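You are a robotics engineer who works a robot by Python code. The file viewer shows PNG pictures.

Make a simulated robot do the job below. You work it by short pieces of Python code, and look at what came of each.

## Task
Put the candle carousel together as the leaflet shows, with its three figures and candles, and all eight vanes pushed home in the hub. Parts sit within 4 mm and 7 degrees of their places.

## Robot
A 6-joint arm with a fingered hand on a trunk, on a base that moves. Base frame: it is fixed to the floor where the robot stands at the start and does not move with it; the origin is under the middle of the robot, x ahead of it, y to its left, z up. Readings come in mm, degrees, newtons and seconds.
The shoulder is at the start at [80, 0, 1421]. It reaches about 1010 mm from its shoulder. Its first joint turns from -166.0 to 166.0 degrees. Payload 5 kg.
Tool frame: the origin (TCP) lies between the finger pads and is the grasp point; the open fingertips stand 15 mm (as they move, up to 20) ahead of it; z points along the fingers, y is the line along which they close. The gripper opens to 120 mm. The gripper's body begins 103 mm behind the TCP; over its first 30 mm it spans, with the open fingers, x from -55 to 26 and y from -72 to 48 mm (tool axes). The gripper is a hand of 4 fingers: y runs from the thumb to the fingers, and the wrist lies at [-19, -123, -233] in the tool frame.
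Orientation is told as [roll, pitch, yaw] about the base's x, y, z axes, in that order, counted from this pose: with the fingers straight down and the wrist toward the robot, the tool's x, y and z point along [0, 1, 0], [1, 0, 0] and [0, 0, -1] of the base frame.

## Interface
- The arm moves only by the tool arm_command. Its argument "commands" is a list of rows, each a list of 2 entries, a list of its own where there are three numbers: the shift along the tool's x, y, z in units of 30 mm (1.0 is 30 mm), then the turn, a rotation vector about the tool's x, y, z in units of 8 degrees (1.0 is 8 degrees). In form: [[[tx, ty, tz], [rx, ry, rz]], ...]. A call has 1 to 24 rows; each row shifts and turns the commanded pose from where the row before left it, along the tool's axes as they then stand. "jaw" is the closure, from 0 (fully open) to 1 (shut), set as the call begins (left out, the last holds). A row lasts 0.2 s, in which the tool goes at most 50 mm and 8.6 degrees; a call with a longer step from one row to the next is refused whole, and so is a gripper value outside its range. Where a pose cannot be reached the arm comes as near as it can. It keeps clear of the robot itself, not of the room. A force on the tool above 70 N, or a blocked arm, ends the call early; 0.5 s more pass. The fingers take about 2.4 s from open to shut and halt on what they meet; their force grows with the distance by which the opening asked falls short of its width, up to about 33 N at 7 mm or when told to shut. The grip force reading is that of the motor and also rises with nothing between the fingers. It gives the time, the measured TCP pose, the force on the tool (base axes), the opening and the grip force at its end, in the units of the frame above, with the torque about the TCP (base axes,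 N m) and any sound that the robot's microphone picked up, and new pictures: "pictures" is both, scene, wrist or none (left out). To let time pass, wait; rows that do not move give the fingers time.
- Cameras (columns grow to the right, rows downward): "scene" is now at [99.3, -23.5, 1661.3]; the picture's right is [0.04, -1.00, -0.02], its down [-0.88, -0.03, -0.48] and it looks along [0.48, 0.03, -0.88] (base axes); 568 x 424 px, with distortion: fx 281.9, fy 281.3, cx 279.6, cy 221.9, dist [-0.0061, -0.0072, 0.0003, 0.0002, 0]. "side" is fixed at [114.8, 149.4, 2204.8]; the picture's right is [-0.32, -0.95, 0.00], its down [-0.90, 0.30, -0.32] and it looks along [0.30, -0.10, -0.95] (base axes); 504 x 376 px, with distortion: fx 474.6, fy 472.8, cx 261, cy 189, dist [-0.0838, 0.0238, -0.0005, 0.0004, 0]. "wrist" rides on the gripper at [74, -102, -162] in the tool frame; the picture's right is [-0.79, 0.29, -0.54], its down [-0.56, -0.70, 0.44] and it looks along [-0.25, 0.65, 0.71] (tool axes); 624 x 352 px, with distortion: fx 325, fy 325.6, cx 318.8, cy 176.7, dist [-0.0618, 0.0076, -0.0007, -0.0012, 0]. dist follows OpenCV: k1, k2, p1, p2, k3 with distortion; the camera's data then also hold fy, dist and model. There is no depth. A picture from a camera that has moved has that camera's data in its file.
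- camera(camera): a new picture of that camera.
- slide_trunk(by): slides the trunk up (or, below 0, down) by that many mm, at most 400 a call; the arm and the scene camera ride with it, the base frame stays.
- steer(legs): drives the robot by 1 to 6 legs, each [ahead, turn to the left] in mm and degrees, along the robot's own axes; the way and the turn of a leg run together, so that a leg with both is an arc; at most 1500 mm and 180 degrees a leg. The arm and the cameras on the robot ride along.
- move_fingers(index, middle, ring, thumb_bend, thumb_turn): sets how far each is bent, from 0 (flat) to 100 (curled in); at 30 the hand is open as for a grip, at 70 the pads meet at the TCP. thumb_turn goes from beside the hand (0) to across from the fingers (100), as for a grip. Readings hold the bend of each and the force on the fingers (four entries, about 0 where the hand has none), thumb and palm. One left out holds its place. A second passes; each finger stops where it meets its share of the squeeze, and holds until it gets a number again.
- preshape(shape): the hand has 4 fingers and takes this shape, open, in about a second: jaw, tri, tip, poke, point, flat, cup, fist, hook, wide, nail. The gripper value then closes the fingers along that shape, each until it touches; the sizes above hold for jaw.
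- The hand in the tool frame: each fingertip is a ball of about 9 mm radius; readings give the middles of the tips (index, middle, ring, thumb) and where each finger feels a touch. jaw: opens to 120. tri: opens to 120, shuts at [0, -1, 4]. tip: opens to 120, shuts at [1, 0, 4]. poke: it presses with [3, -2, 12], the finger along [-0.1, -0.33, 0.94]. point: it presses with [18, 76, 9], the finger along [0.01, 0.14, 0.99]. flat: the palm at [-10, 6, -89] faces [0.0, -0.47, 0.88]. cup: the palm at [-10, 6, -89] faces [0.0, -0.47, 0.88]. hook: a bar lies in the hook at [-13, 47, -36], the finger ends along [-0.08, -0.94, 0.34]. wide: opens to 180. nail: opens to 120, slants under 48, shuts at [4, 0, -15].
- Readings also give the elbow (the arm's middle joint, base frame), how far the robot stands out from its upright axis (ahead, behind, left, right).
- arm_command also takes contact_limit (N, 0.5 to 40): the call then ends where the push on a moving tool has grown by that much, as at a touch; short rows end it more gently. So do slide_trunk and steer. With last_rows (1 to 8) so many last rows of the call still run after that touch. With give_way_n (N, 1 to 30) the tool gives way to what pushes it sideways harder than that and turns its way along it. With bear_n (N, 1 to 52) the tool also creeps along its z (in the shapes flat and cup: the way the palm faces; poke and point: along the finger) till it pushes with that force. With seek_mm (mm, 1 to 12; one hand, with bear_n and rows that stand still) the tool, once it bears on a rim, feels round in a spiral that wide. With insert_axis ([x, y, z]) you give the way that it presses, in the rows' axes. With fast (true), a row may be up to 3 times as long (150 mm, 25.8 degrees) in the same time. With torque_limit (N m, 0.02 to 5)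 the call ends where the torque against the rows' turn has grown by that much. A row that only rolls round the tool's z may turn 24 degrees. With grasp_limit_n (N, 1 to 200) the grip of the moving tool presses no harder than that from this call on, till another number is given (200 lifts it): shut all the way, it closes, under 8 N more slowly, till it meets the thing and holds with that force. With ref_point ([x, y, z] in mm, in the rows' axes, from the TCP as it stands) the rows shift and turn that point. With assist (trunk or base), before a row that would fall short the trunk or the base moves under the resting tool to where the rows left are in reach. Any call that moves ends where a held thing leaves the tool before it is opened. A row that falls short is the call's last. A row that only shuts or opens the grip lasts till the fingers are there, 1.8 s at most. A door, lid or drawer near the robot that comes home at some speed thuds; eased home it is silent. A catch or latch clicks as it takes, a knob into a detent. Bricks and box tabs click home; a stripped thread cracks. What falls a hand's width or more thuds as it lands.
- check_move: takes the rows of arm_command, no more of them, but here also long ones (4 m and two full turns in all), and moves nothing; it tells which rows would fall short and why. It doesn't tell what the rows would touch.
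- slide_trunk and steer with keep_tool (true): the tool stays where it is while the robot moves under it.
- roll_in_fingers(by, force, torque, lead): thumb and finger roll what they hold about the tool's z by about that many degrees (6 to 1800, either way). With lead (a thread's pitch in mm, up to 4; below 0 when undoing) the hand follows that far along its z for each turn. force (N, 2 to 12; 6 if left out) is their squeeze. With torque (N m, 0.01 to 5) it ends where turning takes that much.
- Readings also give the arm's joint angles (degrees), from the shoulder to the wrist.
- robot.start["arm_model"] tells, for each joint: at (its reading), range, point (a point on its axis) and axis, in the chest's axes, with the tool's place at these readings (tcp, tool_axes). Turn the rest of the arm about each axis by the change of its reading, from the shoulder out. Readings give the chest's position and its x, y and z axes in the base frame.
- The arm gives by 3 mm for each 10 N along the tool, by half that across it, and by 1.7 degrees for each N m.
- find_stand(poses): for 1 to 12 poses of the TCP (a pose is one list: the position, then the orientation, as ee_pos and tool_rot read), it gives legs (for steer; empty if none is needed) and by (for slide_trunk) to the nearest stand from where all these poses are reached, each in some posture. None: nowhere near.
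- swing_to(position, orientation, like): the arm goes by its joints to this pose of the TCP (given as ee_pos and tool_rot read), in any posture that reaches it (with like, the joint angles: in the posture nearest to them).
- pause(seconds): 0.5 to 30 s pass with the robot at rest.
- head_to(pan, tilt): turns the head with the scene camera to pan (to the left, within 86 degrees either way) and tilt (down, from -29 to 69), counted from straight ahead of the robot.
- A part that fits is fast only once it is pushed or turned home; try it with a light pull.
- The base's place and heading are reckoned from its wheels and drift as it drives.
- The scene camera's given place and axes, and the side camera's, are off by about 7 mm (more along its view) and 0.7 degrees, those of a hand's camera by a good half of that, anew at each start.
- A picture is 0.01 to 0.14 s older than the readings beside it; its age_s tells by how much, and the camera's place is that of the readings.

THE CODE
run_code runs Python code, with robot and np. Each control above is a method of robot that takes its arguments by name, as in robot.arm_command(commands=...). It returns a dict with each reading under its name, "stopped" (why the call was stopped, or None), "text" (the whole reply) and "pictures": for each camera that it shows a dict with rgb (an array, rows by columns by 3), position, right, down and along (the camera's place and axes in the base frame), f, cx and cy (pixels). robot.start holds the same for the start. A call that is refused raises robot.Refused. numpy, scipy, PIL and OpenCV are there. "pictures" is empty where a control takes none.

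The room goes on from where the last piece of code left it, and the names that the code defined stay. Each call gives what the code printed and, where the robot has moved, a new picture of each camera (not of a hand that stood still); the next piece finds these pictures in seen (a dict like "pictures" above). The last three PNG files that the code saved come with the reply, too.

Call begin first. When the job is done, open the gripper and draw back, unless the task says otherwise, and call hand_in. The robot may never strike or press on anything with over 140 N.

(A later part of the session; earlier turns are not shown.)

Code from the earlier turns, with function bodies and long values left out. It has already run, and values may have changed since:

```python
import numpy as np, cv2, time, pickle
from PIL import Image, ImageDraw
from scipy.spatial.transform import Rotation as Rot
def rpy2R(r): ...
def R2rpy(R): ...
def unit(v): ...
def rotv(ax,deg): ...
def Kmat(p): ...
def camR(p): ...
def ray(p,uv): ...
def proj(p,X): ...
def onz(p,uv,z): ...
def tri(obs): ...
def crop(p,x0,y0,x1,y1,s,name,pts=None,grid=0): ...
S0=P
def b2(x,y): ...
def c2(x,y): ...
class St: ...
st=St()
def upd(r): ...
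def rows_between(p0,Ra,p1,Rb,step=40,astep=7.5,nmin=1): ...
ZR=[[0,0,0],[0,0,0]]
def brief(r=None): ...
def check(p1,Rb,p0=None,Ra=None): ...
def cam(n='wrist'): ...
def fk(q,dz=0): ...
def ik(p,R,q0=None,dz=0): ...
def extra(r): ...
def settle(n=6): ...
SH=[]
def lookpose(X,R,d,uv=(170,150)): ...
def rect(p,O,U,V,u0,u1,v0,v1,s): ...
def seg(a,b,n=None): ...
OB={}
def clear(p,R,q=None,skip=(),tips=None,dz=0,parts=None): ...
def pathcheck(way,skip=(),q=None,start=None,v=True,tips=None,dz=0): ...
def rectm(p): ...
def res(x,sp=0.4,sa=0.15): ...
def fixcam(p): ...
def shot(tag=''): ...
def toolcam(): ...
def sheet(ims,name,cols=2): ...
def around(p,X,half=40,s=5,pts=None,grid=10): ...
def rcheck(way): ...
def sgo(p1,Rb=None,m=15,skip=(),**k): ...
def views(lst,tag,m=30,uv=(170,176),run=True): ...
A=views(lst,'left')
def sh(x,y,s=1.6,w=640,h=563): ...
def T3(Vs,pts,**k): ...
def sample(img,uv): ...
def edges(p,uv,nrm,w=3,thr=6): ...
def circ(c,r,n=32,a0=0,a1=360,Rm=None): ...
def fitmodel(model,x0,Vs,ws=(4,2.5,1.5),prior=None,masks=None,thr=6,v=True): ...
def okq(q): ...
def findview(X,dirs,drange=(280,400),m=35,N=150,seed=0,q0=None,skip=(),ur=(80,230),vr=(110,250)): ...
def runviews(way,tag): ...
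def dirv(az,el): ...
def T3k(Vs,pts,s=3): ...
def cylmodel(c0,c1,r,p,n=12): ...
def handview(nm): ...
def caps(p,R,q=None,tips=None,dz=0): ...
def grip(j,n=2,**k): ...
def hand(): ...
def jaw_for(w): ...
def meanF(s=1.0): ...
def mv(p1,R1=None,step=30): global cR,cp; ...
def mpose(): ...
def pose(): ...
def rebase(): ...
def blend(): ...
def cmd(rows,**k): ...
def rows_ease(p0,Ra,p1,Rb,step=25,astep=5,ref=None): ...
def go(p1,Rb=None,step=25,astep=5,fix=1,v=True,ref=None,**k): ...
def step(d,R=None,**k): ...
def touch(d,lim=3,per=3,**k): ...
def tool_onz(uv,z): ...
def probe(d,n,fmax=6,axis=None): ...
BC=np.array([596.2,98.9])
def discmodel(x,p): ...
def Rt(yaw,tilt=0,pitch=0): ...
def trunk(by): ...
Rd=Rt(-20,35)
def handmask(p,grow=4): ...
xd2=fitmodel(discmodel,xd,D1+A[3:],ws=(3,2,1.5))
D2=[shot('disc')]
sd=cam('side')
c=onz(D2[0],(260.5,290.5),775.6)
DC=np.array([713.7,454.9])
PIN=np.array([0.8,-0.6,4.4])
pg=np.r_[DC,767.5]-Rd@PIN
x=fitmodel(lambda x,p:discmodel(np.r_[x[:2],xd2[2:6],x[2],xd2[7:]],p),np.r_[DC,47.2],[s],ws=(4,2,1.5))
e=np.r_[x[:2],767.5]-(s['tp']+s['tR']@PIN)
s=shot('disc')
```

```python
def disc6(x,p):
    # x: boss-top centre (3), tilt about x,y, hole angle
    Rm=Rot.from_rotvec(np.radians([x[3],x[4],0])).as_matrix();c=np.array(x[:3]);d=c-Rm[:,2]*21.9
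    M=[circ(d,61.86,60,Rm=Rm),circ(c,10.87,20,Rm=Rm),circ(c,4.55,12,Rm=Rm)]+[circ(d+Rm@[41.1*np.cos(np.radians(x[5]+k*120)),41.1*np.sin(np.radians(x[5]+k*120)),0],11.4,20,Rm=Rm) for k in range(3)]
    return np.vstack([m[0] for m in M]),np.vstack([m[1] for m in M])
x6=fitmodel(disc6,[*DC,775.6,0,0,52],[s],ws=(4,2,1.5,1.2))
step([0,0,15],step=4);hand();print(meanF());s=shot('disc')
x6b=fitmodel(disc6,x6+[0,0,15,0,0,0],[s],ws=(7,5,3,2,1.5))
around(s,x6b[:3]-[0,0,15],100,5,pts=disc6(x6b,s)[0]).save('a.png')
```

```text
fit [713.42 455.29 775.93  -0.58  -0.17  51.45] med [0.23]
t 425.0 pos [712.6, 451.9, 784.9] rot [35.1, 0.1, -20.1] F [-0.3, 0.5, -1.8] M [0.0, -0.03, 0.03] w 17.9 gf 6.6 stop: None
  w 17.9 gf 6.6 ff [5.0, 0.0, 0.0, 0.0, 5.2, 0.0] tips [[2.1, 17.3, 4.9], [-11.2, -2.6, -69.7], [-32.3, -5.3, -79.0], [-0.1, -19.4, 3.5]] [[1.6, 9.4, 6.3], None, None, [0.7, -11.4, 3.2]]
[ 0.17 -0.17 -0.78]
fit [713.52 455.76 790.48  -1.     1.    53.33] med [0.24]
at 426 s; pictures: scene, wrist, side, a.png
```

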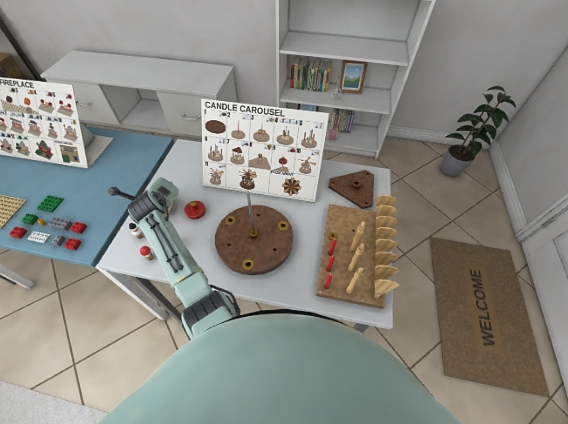

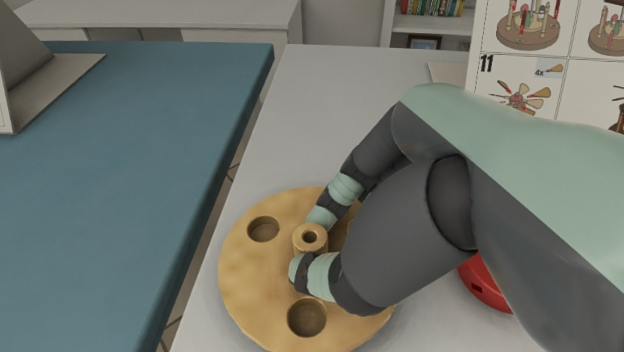

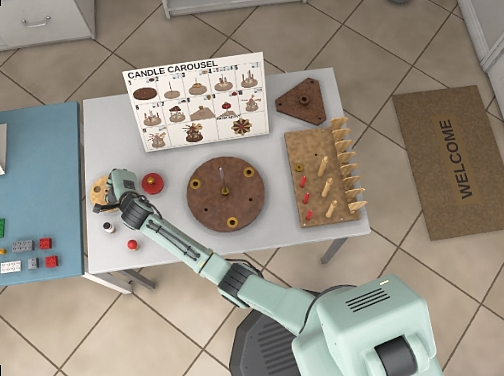

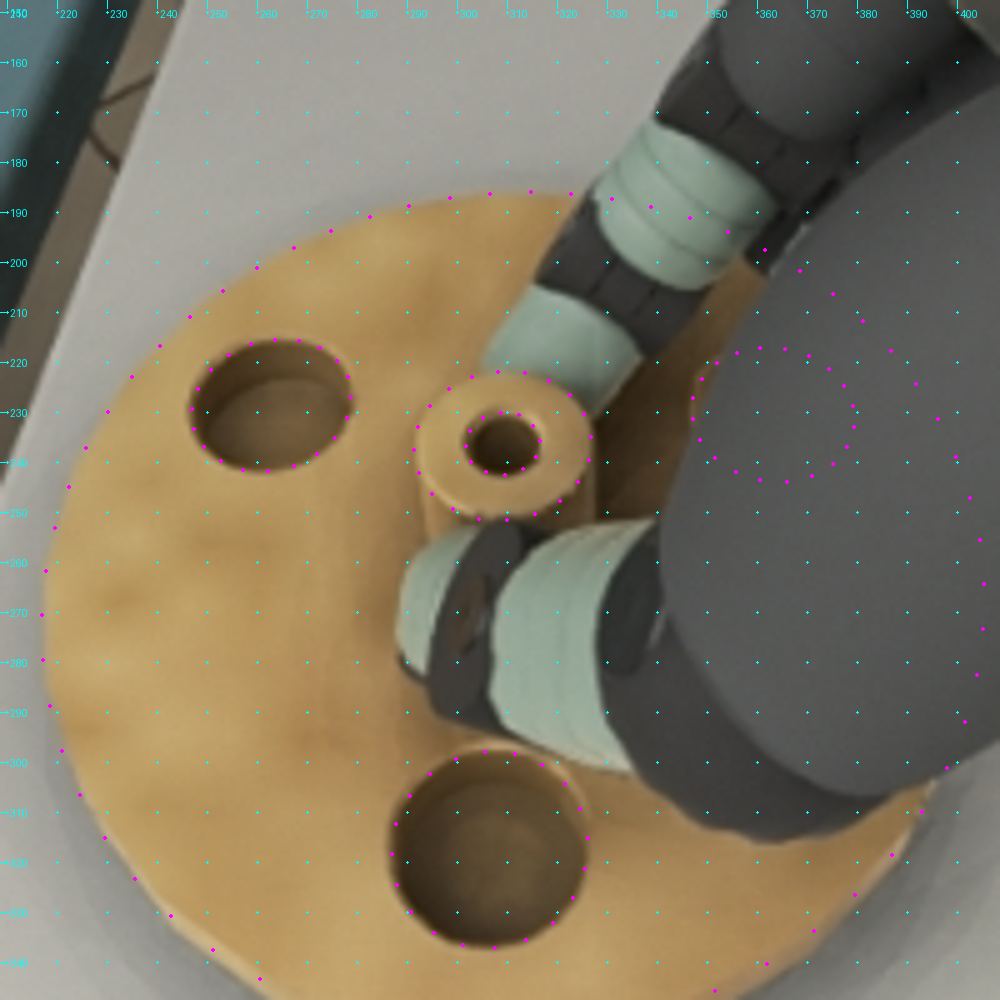

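```python
def inhand(s,x): 
    return s['tR'].T@(x[:3]-s['tp'])
bossT=inhand(s,x6b);print(bossT)
step([0,0,90],step=12,fix=0)
sgo([670,330,960],Rd,step=15,fix=0)
trunk(80)
Rd2=Rt(-18.5,35)
sgo([630,230,1038],Rd2,step=15,fix=0);hand()
sgo([590,10,1038],Rd2,step=15,m=5);hand();print(st.r['joint angles'])
RV=[shot('rodtop')]
sgo([535,35,1038],Rd2,step=15,m=5);RV.append(shot('rodtop'))
sheet([around(p,[*BC,980],40,10,pts=circ([*BC,980],3,8)[0]) for p in RV],'a.png')
```

```text
[ 7.02 -1.3  -3.36]
t 429.1 pos [712.5, 452.3, 874.8] rot [35.1, 0.1, -20.1] F [0.2, 0.2, -2.0] M [0.01, -0.02, 0.0] w 19.2 gf 7.3 stop: None
t 433.5 pos [669.5, 331.6, 960.4] rot [35.1, 0.1, -20.1] F [0.2, 0.5, -1.4] M [0.02, -0.05, -0.01] w 19.2 gf 7.2 stop: None
t 436.4 pos [670.5, 331.5, 959.8] rot [35.1, 0.1, -20.1] F [0.7, -0.2, -1.2] M [-0.03, 0.02, 0.01] w 19.2 gf 7.1 stop: None
[12.5, 0.3, 1361.8] [-29.3, 18.9, 0.0, 104.7, -9.5, -74.6, 59.7]
t 440.5 pos [631.1, 229.8, 1039.3] rot [35.0, -0.1, -18.7] F [0.3, -0.4, -0.9] M [0.0, 0.01, -0.01] w 19.1 gf 7.1 stop: None
  w 19.1 gf 7.1 ff [5.5, 0.0, 0.1, 0.1, 5.4, 0.1] tips [[1.7, 16.2, 3.8], [-11.2, -2.6, -69.7], [-32.3, -5.3, -79.0], [0.5, -19.2, 3.0]] [[2.0, 9.0, 5.1], None, None, [0.3, -12.5, 2.2]]
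t 446.2 pos [589.0, 8.7, 1038.7] rot [35.0, 0.0, -18.7] F [-0.3, 0.0, -0.7] M [0.02, 0.0, 0.03] w 19.1 gf 6.6 stop: None
  w 19.1 gf 6.6 ff [5.2, 0.0, 0.0, 0.0, 5.3, 0.1] tips [[1.7, 16.2, 3.8], [-11.2, -2.6, -69.7], [-32.3, -5.3, -79.0], [0.5, -19.2, 3.0]] [[2.1, 8.7, 5.4], None, None, [0.6, -12.6, 2.1]]
[15.6, 11.1, 0.0, 133.3, 25.6, -98.9, 29.7]
t 449.7 pos [535.0, 35.7, 1036.5] rot [35.0, -0.1, -18.2] F [0.1, 0.7, -0.4] M [-0.02, 0.02, -0.01] w 19.1 gf 6.7 stop: None
at 450 s; pictures: scene, wrist, side, a.png
```

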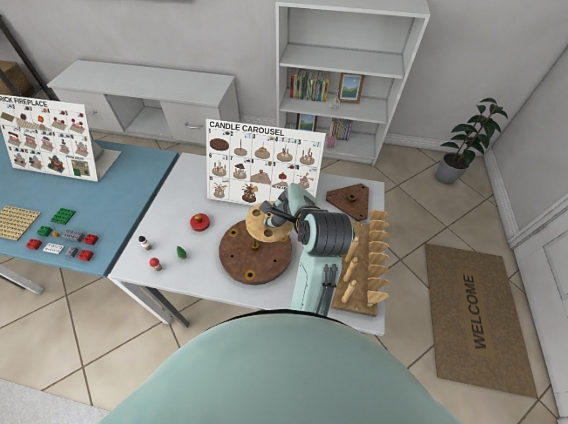

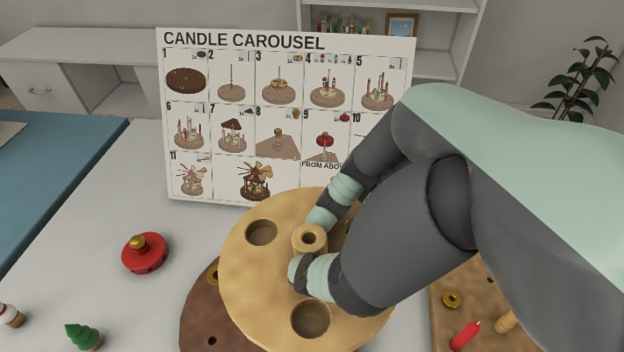

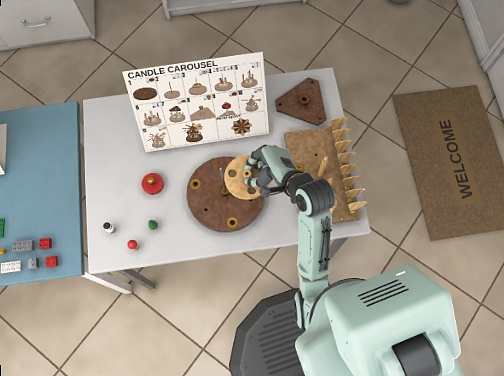

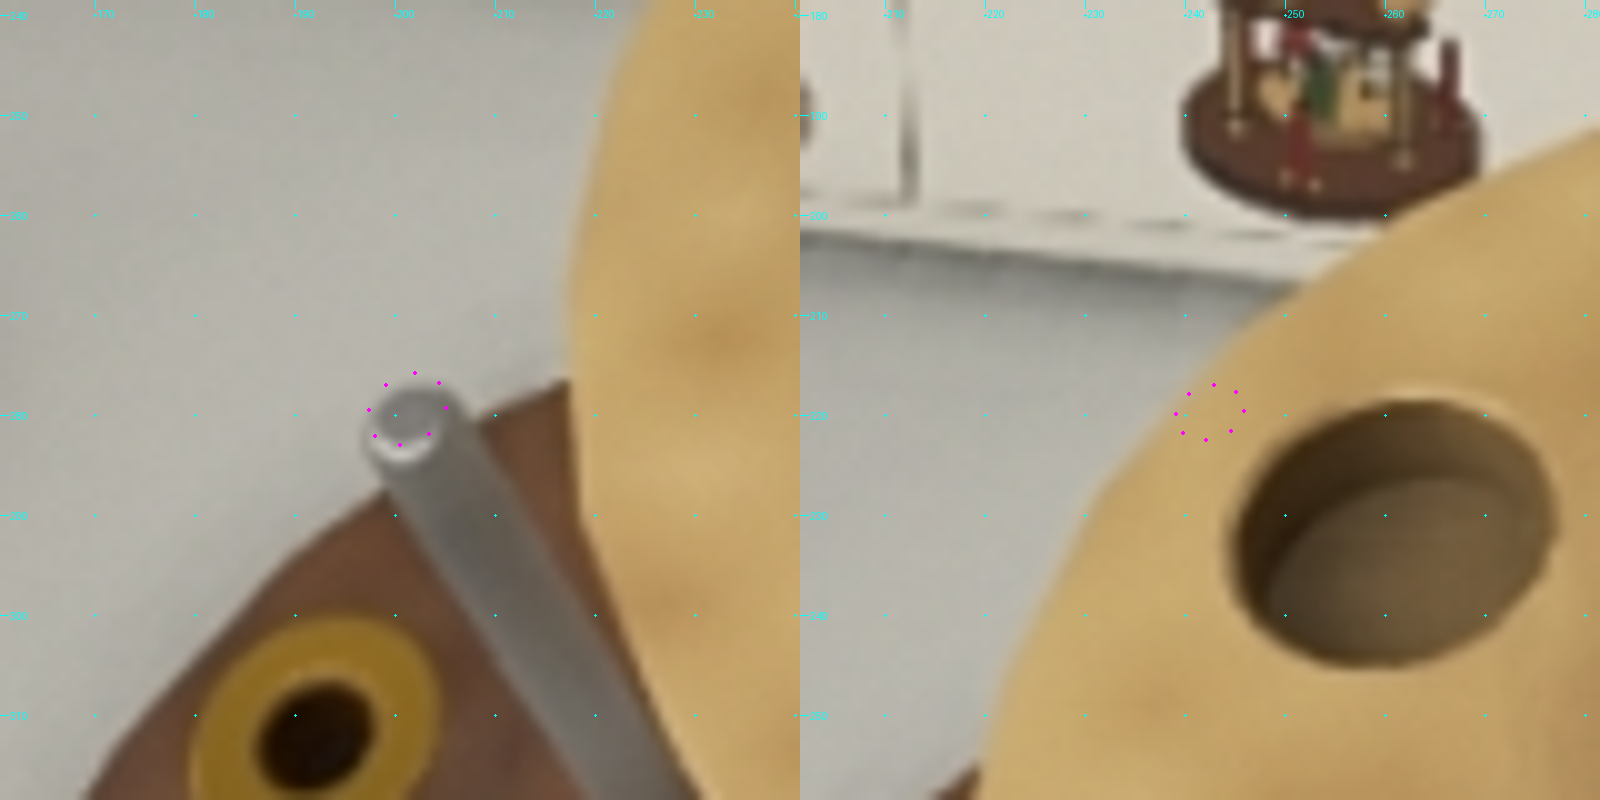

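```python
sr=[p for p in SH if p['tag']=='rod'][-1]
RT,e=tri([(sr,(291,256.7)),(RV[0],(201.5,280))]);print(RT,e,onz(sr,(291,256.7),980),onz(RV[0],(201.5,280),980))
def fitdisc(s,xT):
    x=fitmodel(disc6,np.r_[s['tp']+s['tR']@xT[:3],xT[3:]],[s],ws=(5,3,2,1.5))
    n=Rot.from_rotvec(np.radians([x[3],x[4],0])).as_matrix()[:,2]
    return np.r_[inhand(s,x),x[3:]],s['tR'].T@(x[:3]-34.5*n-s['tp'])
xT,entT=fitdisc(RV[1],np.r_[bossT,-1,1,57]);print(xT,entT)
Rd3=Rt(-18.5+(54.8-xT[5]),35)
tgt=np.array([596.0,98.6,992])
sgo(tgt-Rd3@entT+[0,0,12],Rd3,step=10,m=5);s=shot('disc')
xT,entT=fitdisc(s,np.r_[xT[:5],54.8]);print(xT,entT,s['tp']+s['tR']@entT,st.r['joint angles'])
```

```text
[595.71  98.35 980.93] [0.43 0.43] [596.7   97.93 980.  ] [595.69  98.6  980.  ]
fit [ 534.62   39.76 1043.28   -2.2     0.27   58.29] med [0.25]
[ 7.12 -2.06 -3.04 -2.2   0.27 58.29] [-13.73  -1.84  24.45]
t 454.2 pos [597.9, 96.0, 1032.7] rot [35.0, -0.2, -21.8] F [0.4, -0.8, -1.1] M [0.02, -0.02, -0.01] w 19.1 gf 7.1 stop: None
fit [ 597.54   99.8  1038.78   -2.32    0.52   55.38] med [0.22]
[ 7.06 -2.04 -2.91 -2.32  0.52 55.38] [-13.87  -1.9   24.52] [ 597.23   98.4  1004.31] [-0.4, 9.1, 0.0, 134.6, 11.3, -94.7, 40.3]
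at 454 s; pictures: scene, wrist, side
```

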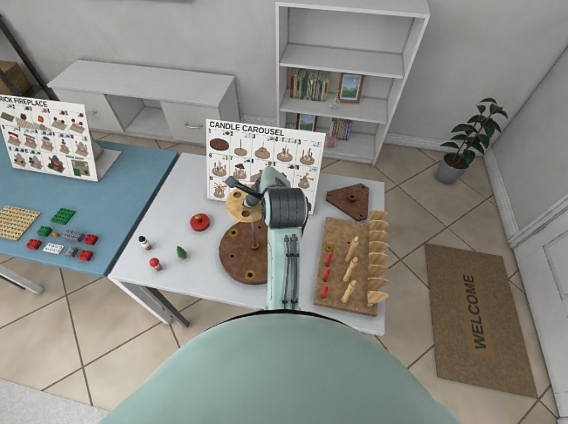

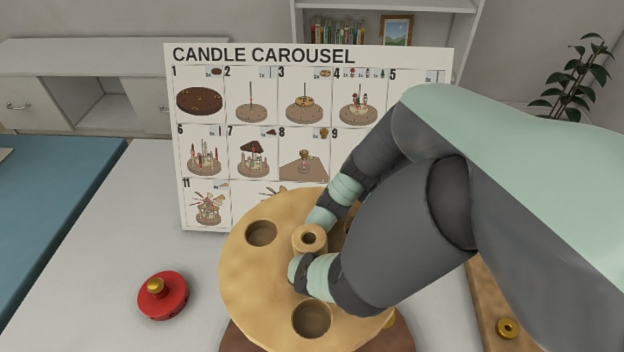

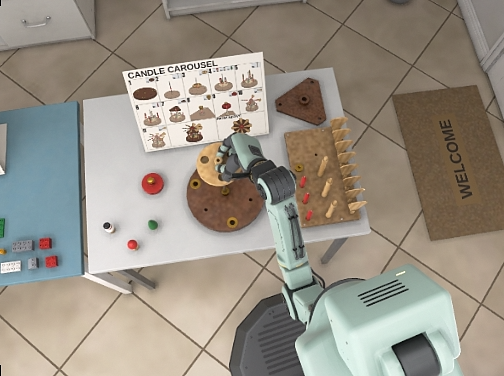

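```python
Rd4=rotv([1,0,0],1.7)@rotv([0,1,0],-0.5)@Rd3
go(np.array([596.0,98.5,987])-Rd4@entT,Rd4,step=4);s=shot('disc')
xT,entT=fitdisc(s,xT);print(xT,entT,s['tp']+s['tR']@entT,'cmd',pose()[0]+pose()[1]@entT)
f0=meanF()
touch([0,0,-20],lim=2,per=1.2)
s=shot('disc');xT2,entT2=fitdisc(s,xT);print(xT2,s['tp']+s['tR']@entT2)
```

```text
t 457.7 pos [596.6, 93.9, 1016.0] rot [36.6, 0.4, -21.9] F [0.2, -0.4, -1.5] M [0.01, -0.01, 0.0] w 19.5 gf 6.7 stop: None
fit [ 597.07   98.85 1022.84   -1.      1.23   55.15] med [0.26]
[ 7.38 -0.83 -2.99 -1.    1.23 55.15] [-13.84  -1.05  24.21] [596.33  98.25 988.35] cmd [596.72  97.92 987.47]
t 462.4 pos [595.2, 95.7, 995.4] rot [36.6, 0.4, -21.9] F [0.0, 0.2, -0.8] M [0.03, 0.0, -0.01] w 19.1 gf 6.4 stop: None
   moved [ -1.33   1.26 -19.55] meanF [ 0.   -0.01 -0.9 ]
fit [ 596.45   99.6  1001.33   -1.53   -0.39   56.38] med [0.26]
[ 6.64 -1.37 -2.29 -1.53 -0.39 56.38] [596.68  98.67 966.84]
at 463 s; pictures: scene, wrist, side
```

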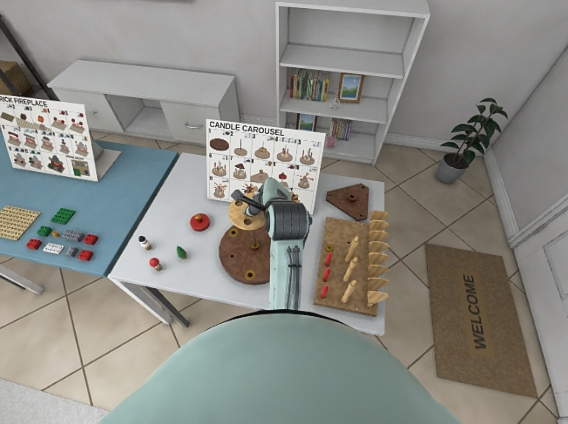

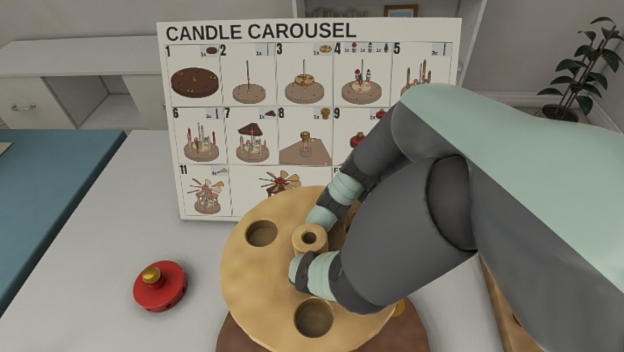

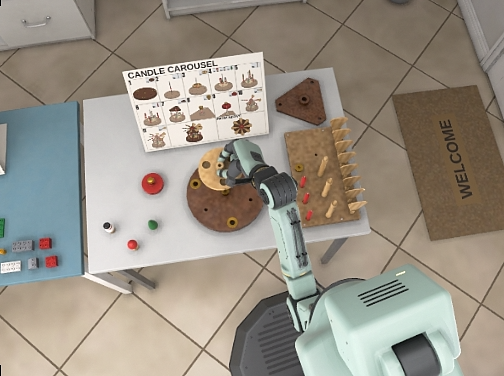

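```python
p,R=pose();pe=p+[0,0,-190]
print(rcheck([(pe,R)]));pathcheck([(pe,R)],skip=('rod',))
touch([0,0,-40],lim=2.5,per=3)
s=shot('disc');xT2,entT2=fitdisc(s,xT2);print(xT2,s['tp']+s['tR']@entT2)
```

```text
(True, 'every row is in reach')
[596.53  94.34 805.15] [ 36.73   0.22 -21.97] clear (33.0, 'f0', 'base') ikerr 0.0 jump 5 [  0.62  -5.98   0.   108.15  16.24 -53.99  30.31]
t 466.5 pos [597.9, 93.9, 956.4] rot [36.6, 0.4, -21.8] F [-0.1, 0.4, -0.6] M [0.01, -0.08, -0.01] w 17.8 gf 6.6 stop: None
   moved [  1.47  -0.54 -38.45] meanF [-0.04 -0.08 -1.06]
fit [598.57  97.94 960.57  -1.35  -0.31  56.36] med [0.26]
[ 6.41 -0.99 -1.54 -1.35 -0.31 56.36] [598.75  97.12 926.08]
at 468 s; pictures: scene, wrist, side
```

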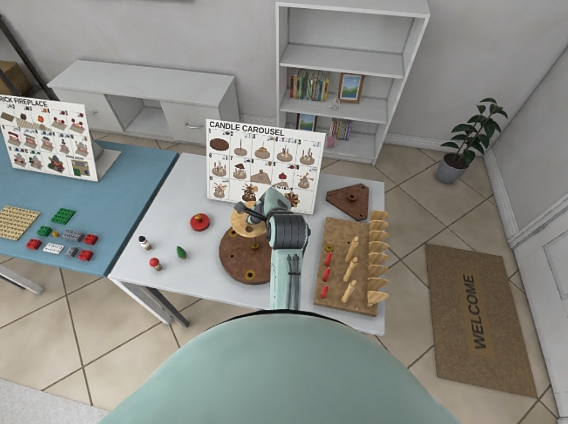

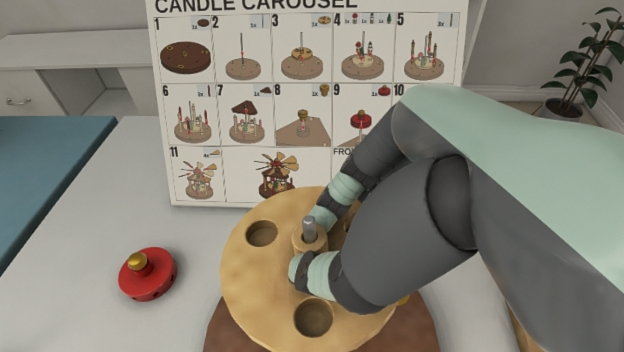

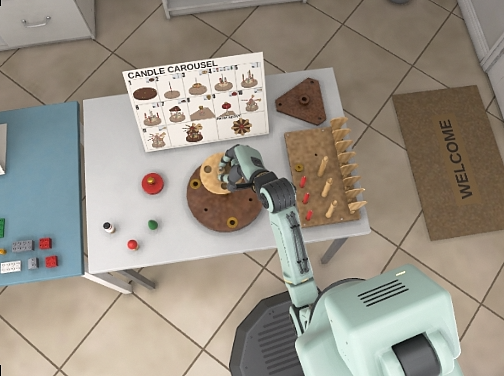

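```python
for dz in (-45,-45,-35,-30):
    e=BC-(s['tp']+s['tR']@entT2)[:2];e=np.clip(e*.6,-1.5,1.5)
    stp=touch([e[0],e[1],dz],lim=2.5,per=3 if dz<-31 else 1.5)
    s=shot('disc');xT2,entT2=fitdisc(s,xT2);print(xT2,s['tp']+s['tR']@entT2)
    if stp: break
```

```text
t 471.1 pos [593.9, 96.0, 908.9] rot [36.7, 0.3, -21.8] F [-0.3, -0.6, -0.8] M [-0.01, -0.02, 0.0] w 17.8 gf 6.8 stop: None
   moved [ -2.63   1.76 -46.05] meanF [ 0.11  0.18 -0.89]
fit [595.03  99.96 913.83  -1.47   0.26  55.87] med [0.25]
[ 6.68 -1.03 -1.82 -1.47  0.26 55.87] [594.88  99.07 879.34]
t 475.6 pos [596.6, 95.4, 863.2] rot [36.7, 0.3, -21.8] F [-0.4, 0.3, -0.7] M [0.03, 0.04, 0.04] w 17.8 gf 6.9 stop: None
   moved [  1.47  -0.01 -46.85] meanF [ 0.14  0.29 -1.1 ]
fit [597.48  99.3  867.28  -1.04   0.45  56.24] med [0.21]
[ 6.45 -0.78 -1.33 -1.04  0.45 56.24] [597.2   98.67 832.79]
t 479.4 pos [594.8, 93.4, 828.9] rot [36.6, 0.4, -21.8] F [-0.5, -0.7, -1.7] M [0.0, 0.04, 0.01] w 17.8 gf 7.4 stop: None
   moved [ -0.82  -1.81 -35.75] meanF [-0.1   0.19 -0.99]
fit [596.01  97.24 834.31   0.42  -0.09  57.94] med [0.23]
[ 6.22 -0.99 -1.94  0.42 -0.09 57.94] [596.06  97.5  799.81]
   >> stopped in row 14: the force on the tool changed by as much as was asked; the commanded pose now lies on the row's line, as far along as the tool got
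t 483.7 pos [596.2, 94.5, 811.2] rot [36.6, 0.3, -21.8] F [-0.3, -0.7, -1.4] M [-0.02, 0.0, -0.03] w 17.7 gf 7.3 stop: stopped in row 14: the force on the tool changed by as much as was asked; the commanded pose now lies on the row's line, as far along as the tool got
   moved [  0.98  -0.95 -18.95] meanF [-0.26 -0.4  -0.01]
fit [596.32  99.03 817.34  -1.3    0.03  57.51] med [0.26]
[ 6.7  -1.04 -2.08 -1.3   0.03 57.51] [596.31  98.25 782.85]
at 485 s; pictures: scene, wrist, side
```

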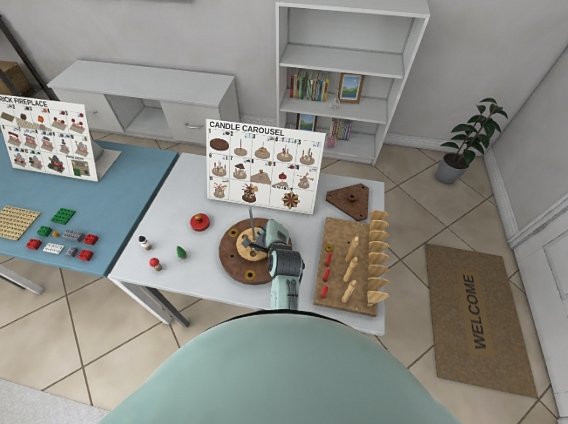

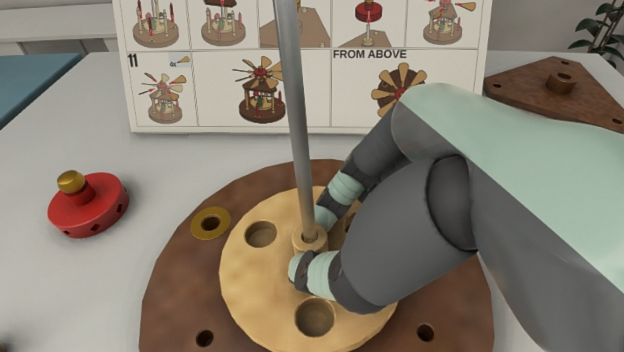

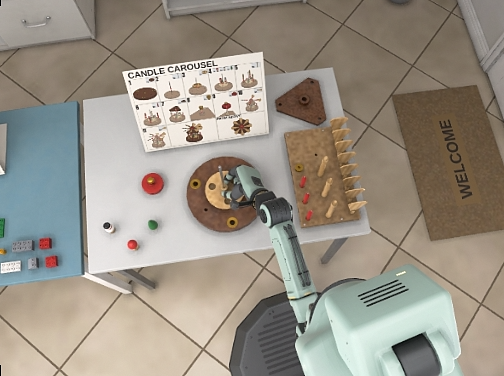

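```python
p,R=pose();Rn=rotv([0,0,1],-2.5)@R;c=np.r_[BC,p[2]]
go(c+rotv([0,0,1],-2.5)@(p-c)-[0,0,0.8],Rn,step=2,astep=1)
grip(jaw_for(44),n=3)
p,R=pose();go(p-R[:,2]*25+[0,0,10],step=8,fix=0)
s=shot('disc');x=fitmodel(disc6,[*BC,816,0,0,55],[s],ws=(5,3,2,1.5))
p,R=pose();go(p-R[:,2]*50+[0,0,10],step=12,fix=0)
s1=shot('disc');x=fitmodel(disc6,x,[s,s1],ws=(3,2,1.5));XD=x
around(s1,x[:3]-[0,0,15],90,5,pts=disc6(x,s1)[0]).save('a.png')
OB['disc']=np.vstack([circ([*BC,794],r,40)[0] for r in (30,46,62)]+[circ([*BC,816],11,8)[0]])
```

```text
t 486.5 pos [594.9, 94.4, 813.3] rot [36.8, 0.2, -24.3] F [0.1, -1.0, -0.3] M [-0.02, 0.04, -0.01] w 17.7 gf 7.2 stop: None
  w 44.5 gf 0.0 ff [0.0, 0.0, 0.1, 0.1, 0.0, 0.0] tips [[0.2, 30.3, 4.5], [-11.0, -5.1, -55.6], [-32.5, -8.2, -66.1], [-0.3, -32.2, 3.5]] 
t 491.6 pos [588.6, 81.6, 843.5] rot [36.8, 0.2, -24.3] F [0.2, -0.7, -0.2] M [0.02, 0.0, 0.03] w 44.5 gf 0.0 stop: None
fit [596.29  99.57 817.98   0.23  -0.57  55.91] med [0.26]
t 494.8 pos [578.4, 54.9, 892.3] rot [36.8, 0.2, -24.3] F [0.5, -0.1, 0.0] M [-0.03, -0.02, -0.03] w 44.5 gf 0.0 stop: None
fit [596.57  99.28 818.25   0.1   -0.47  55.86] med [0.43, 0.24]
at 495 s; pictures: scene, wrist, side, a.png
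```

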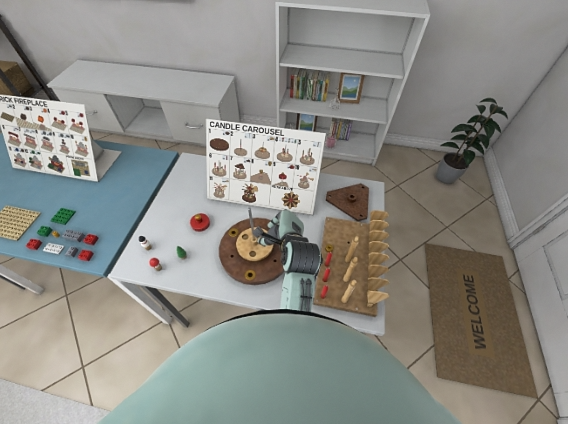

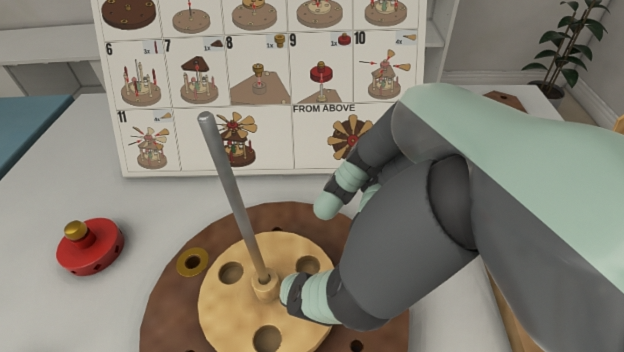

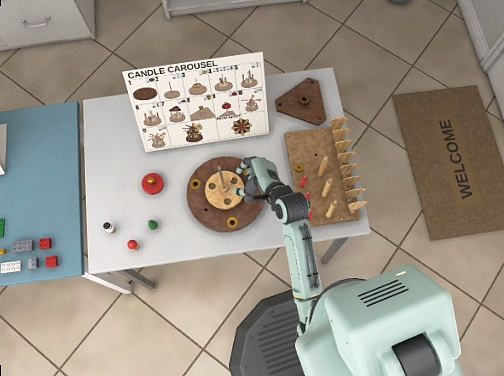

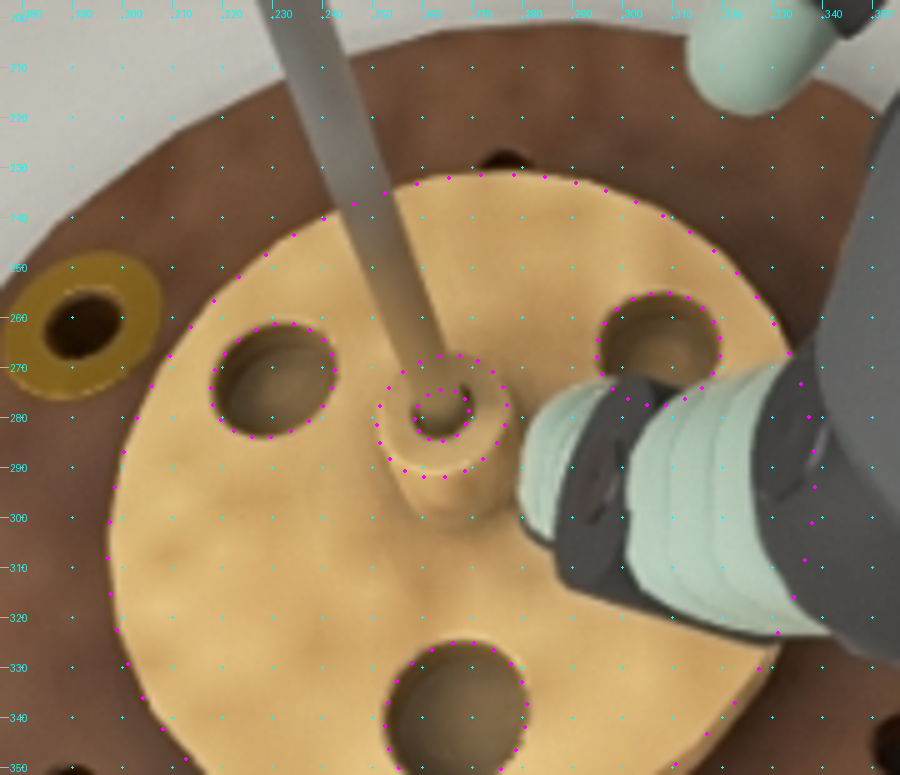

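```python
p,R=pose()
sgo([570,20,1030],R,m=8,fix=0)
sgo([560,280,1030],Rt(-10,30),m=15,fix=0)
way=findview([560,415,780],[dirv(60,22),dirv(110,25),dirv(35,25)],(270,330),ur=(130,200),vr=(150,210),N=200)
```

```text
t 497.8 pos [570.3, 22.3, 1028.3] rot [36.8, 0.2, -24.3] F [-0.3, -0.4, -0.4] M [-0.01, 0.03, 0.0] w 44.5 gf 0.1 stop: None
t 502.2 pos [562.0, 282.0, 1029.1] rot [29.8, -0.2, -10.1] F [0.7, 0.7, 0.1] M [0.02, -0.02, 0.02] w 44.5 gf 0.0 stop: None
view [ 0.46  0.8  -0.37] [604.13 274.34 818.18] [ 11.41 -40.07  38.02] (37.4, 'th', 'base') [-11.62  -0.4    0.    90.61  69.89 -37.36 -65.17]
none for [-0.31  0.85 -0.42] 0
view [ 0.74  0.52 -0.42] [515.87 399.12 885.78] [-66.74   8.29  98.75] (34.6, 'f0', 'figs') [-47.71  -2.75   0.   109.99  -3.23 -40.43 -79.58]
at 502 s; pictures: scene, wrist, side
```

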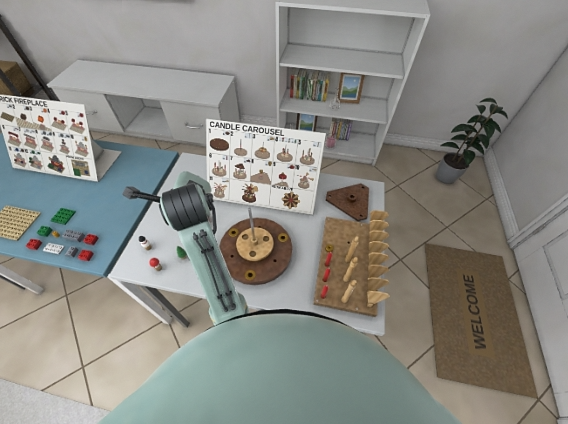

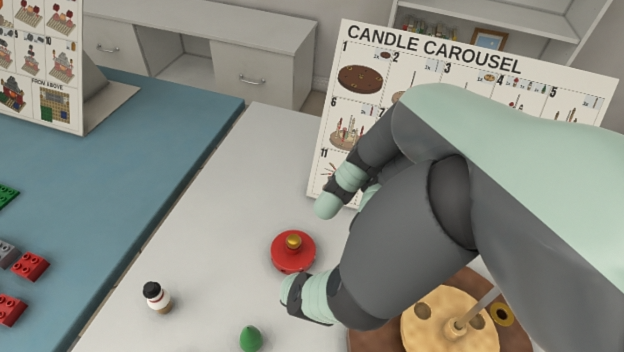

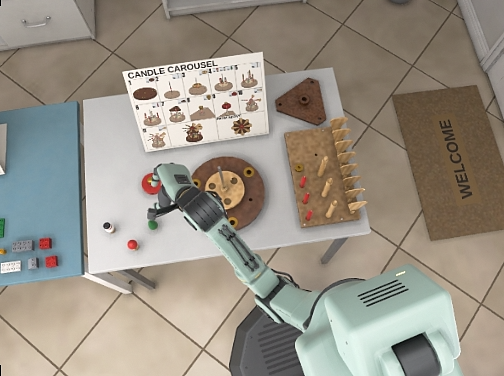

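```python
G=runviews(way[:1],'figs')
def profile(p,xy,z0,z1,hw=30,s=8,g=10):
    d=np.array(xy)-p['position'][:2];U=np.r_[unit([d[1],-d[0]]),0]
    im=Image.fromarray(rect(p,np.r_[xy,0.],U,np.array([0,0,1.]),-hw,hw,z0,z1,s));dr=ImageDraw.Draw(im)
    for z in range(int(np.ceil(z0/g))*g,int(z1),g):
        dr.text((0,(z1-z)*s-5),str(z),fill=(0,255,255))
        for u in range(-(hw//g)*g,hw+1,g):
            X=(u+hw)*s;Y=(z1-z)*s;dr.ellipse([X-1,Y-1,X+1,Y+1],fill=(0,255,255) if u else (255,0,255))
    return im
FG={'snow':[595.9,479.9],'mush':[519.2,421.7],'tree':[566.0,347.9]}
sheet([profile(G[0],v,725,825) for v in FG.values()],'a.png',3)
sheet([profile(A[0],v,725,825) for v in FG.values()],'b.png',3)
```

```text
t 506.8 pos [605.2, 275.3, 818.3] rot [11.6, -40.2, 37.8] F [-1.5, 0.9, -0.3] M [0.04, 0.0, -0.02] w 44.5 gf 0.1 stop: None
at 507 s; pictures: scene, wrist, side, a.png, b.png
```

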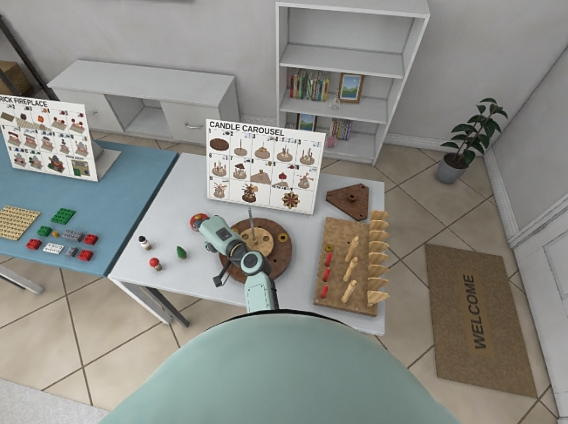

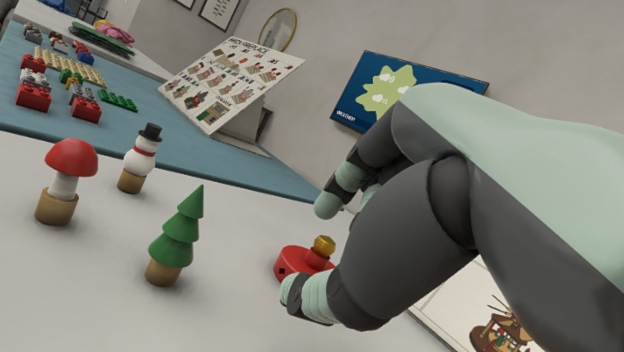

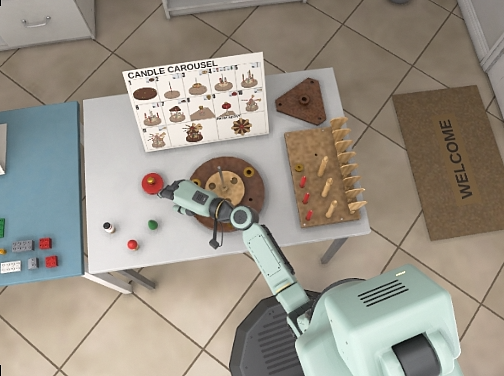

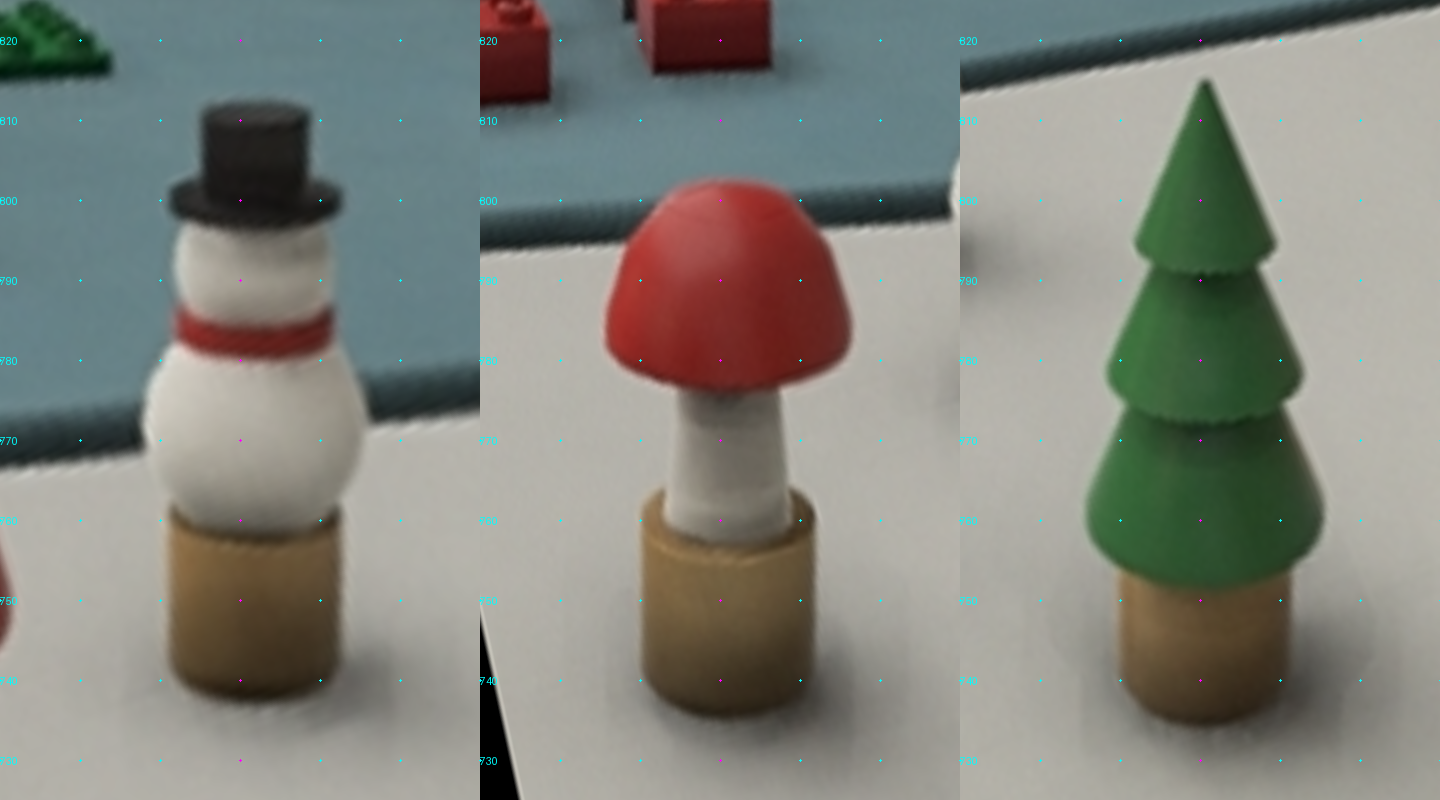

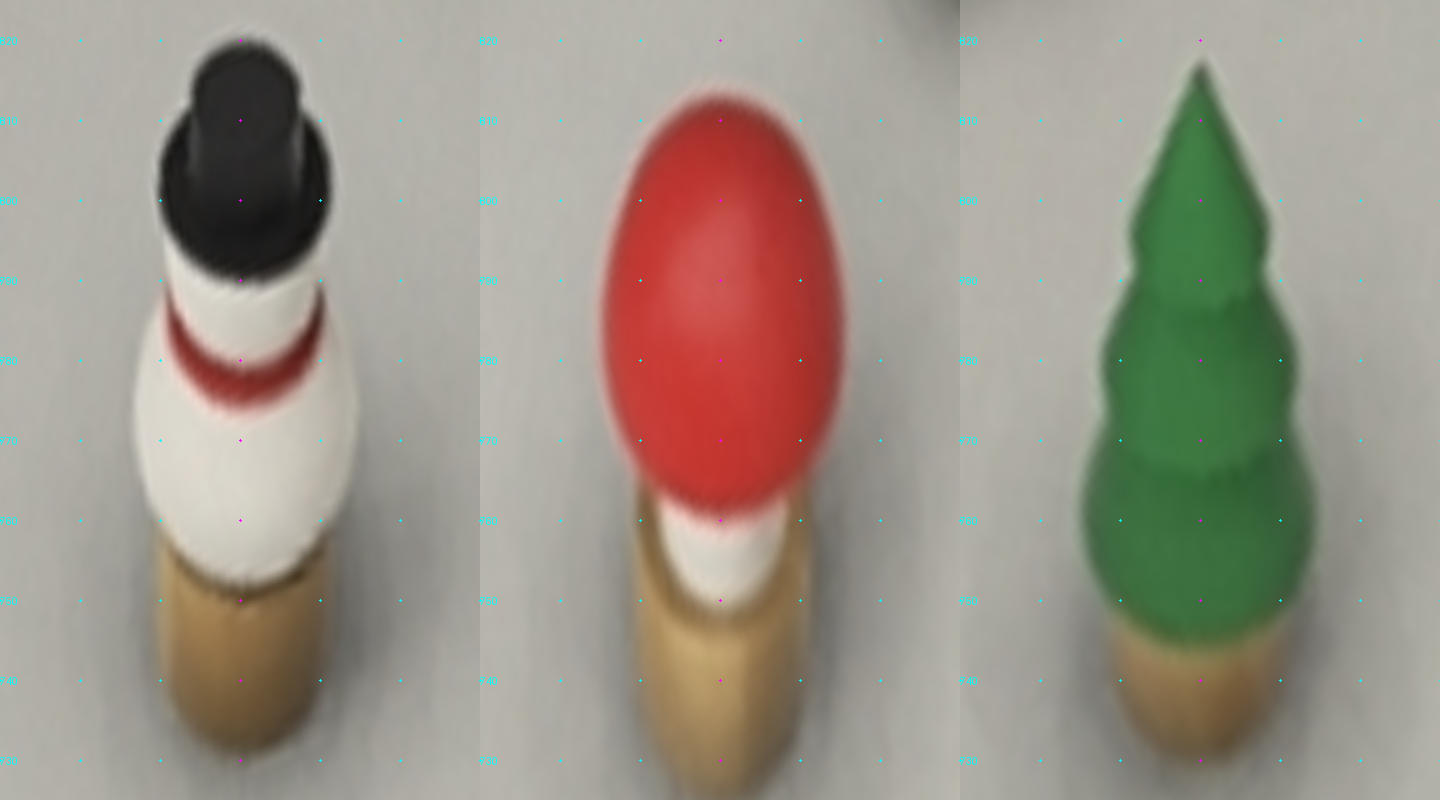

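```python
lib11=r'''
def sph(zc,r,z0,z1,n=6): return [(z,float(np.sqrt(max(r*r-(z-zc)**2,0.01)))) for z in np.linspace(z0,z1,n)]
PROF={'snow':[(0,9.7),(1,10.7),(20,10.7),(20.01,8.3)]+sph(31.5,14,20.5,41,7)+[(41.2,10),(45.5,10),(45.6,8.2)]+sph(51.5,10,46,58,5)+[(58.2,10.8),(60.2,10.8),(60.3,6.7),(70,6.7)],
 'mush':[(0,9.7),(1,10.7),(20,10.7),(20.01,7.9),(42.5,6.2),(42.6,15.4),(47,14.8),(52,13),(57,9.5),(60.5,4.5),(61.3,.1)],
 'tree':[(0,9.7),(1,10.7),(19.5,10.7),(19.6,15),(38,8.3),(38.1,12.3),(54,6.2),(54.1,9),(75,.3)]}
RINGS={'snow':[(0.5,10.4),(20,10.7),(59.2,10.8),(70,6.7)],'mush':[(0.5,10.4),(20,10.7),(42.6,15.4)],'tree':[(0.5,10.4),(19.6,15),(38.1,12.3),(54.1,9)]}
def tiltR(a,b): return Rot.from_rotvec(np.radians([a,b,0])).as_matrix()
def revpts(name,camL):
    """contour points in the part's frame for a camera at camL"""
    P=np.array(PROF[name]);X=[];T=[];phi0=np.arctan2(camL[1],camL[0]);D=np.hypot(*camL[:2])
    for (z0,r0),(z1,r1) in zip(P[:-1],P[1:]):
        if z1-z0<0.9: continue
        k=(r1-r0)/(z1-z0);n=max(1,int((z1-z0)/2.5))
        for t in (np.arange(n)+.5)/n:
            z=z0+t*(z1-z0);r=r0+t*(r1-r0);c=(r+k*(camL[2]-z))/D
            if abs(c)>=.98: continue
            for sg in(1,-1):
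                a=phi0+sg*np.arccos(c);X.append([r*np.cos(a),r*np.sin(a),z]);T.append(unit([k*np.cos(a),k*np.sin(a),1]))
    for z,r in RINGS[name]:
        a,b=circ([0,0,z],r,max(10,int(r*2)));X+=list(a);T+=list(b)
    X=np.array(X);T=np.array(T);v=camL-X;v/=np.linalg.norm(v,axis=1)[:,None]
    Q=X[:,None]+v[:,None]*np.arange(1.,70,.7)[None,:,None]
    ins=np.hypot(Q[...,0],Q[...,1])<np.interp(Q[...,2],P[:,0],P[:,1],left=-1,right=-1)-.35
    ok=~ins.any(1);return X[ok],T[ok]
def fitrev(name,x0,Vs,zref=0,ws=(4,2.5,1.5),prior=(3,3,3,10,10),fixed=None,v=True):
    """x: place of the axis point at height zref, tilt about x and y"""
    x0=np.array(x0,float);L={}
    for p in Vs:
        Rm=tiltR(*x0[3:5]);L[id(p)]=revpts(name,Rm.T@(p['position']-x0[:3])+[0,0,zref])
    def model(x,p):
        Rm=tiltR(*x[3:5]);X,T=L[id(p)];return (X-[0,0,zref])@Rm.T+x[:3],T@Rm.T
    x=fitmodel(model,x0,Vs,ws=ws,prior=prior,v=v);return x,(lambda p:model(x,p)[0])
def jm(q):
    return min(q[1]+8,113-abs(q[5]),abs(q[5])-10,144-q[3],q[3]-12,160-abs(q[4]),168-abs(q[6]))
'''
open('lib11.py','w').write(lib11); exec(lib11)
ZT=740.5
ims=[]
for k in FG:
    x,m=fitrev(k,[*FG[k],740.5,0,0],[G[0],A[0],A[1],A[2]],prior=(5,5,1,.05,.05));FG[k]=x[:2]
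    ims+=[around(p,[*x[:2],775],55,4,pts=m(p)) for p in (G[0],A[0])]
sheet(ims,'a.png',3)
TIP30=[[0.7,24.5,5],[-12,-4,-56],[-33,-8,-65],[0,-26,3.3]]
SOCK={k:BC+41.1*np.array([np.cos(np.radians(a)),np.sin(np.radians(a))]) for k,a in(('mush',55.8),('snow',-64.2),('tree',175.8))}
for k,c in SOCK.items():
    res_=[]
    for tilt in (-30,-15,0):
        for yaw in range(-120,91,15):
            R=Rt(yaw,tilt);p=np.r_[c,836];cl=clear(p,R,tips=TIP30,skip=('disc',))
            if cl[0]<8: continue
            q,e=ik(p,R,[-10,10,0,100,-yaw*.5,-70,-yaw*.7])
            if e<1: res_.append((tilt,yaw,cl[0],round(jm(q))))
    print(k,res_)
```

```text
fit [597.59 479.4  740.86   0.14  -0.29] med [0.26, 0.36, 0.28, 0.5]
fit [519.8  420.91 740.91  -0.    -0.04] med [0.31, 0.37, 0.39, 0.66]
fit [566.52 347.77 740.76   0.21  -0.22] med [0.28, 0.25, 0.38, 0.63]
mush [(-30, -60, 18.7, -2), (-30, -45, 22.4, 4), (-30, -30, 23.4, 11), (-30, -15, 23.0, 19), (-30, 0, 23.0, 22), (-30, 15, 16.3, 17), (-30, 30, 10.2, 13), (-15, -45, 8.7, 8), (-15, -30, 10.1, 16), (-15, -15, 10.8, 23)]
snow [(-30, -120, 23.0, -10), (0, 0, 8.0, 14), (0, 15, 11.4, 15), (0, 30, 12.1, 17), (0, 45, 9.8, 21)]
tree [(-30, 45, 11.0, 2), (-30, 60, 18.7, 2), (-30, 75, 22.4, 4), (-30, 90, 23.4, 8), (-15, 75, 8.7, 13), (-15, 90, 10.1, 14), (0, -75, 9.8, -2)]
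at 507 s; pictures: a.png
```

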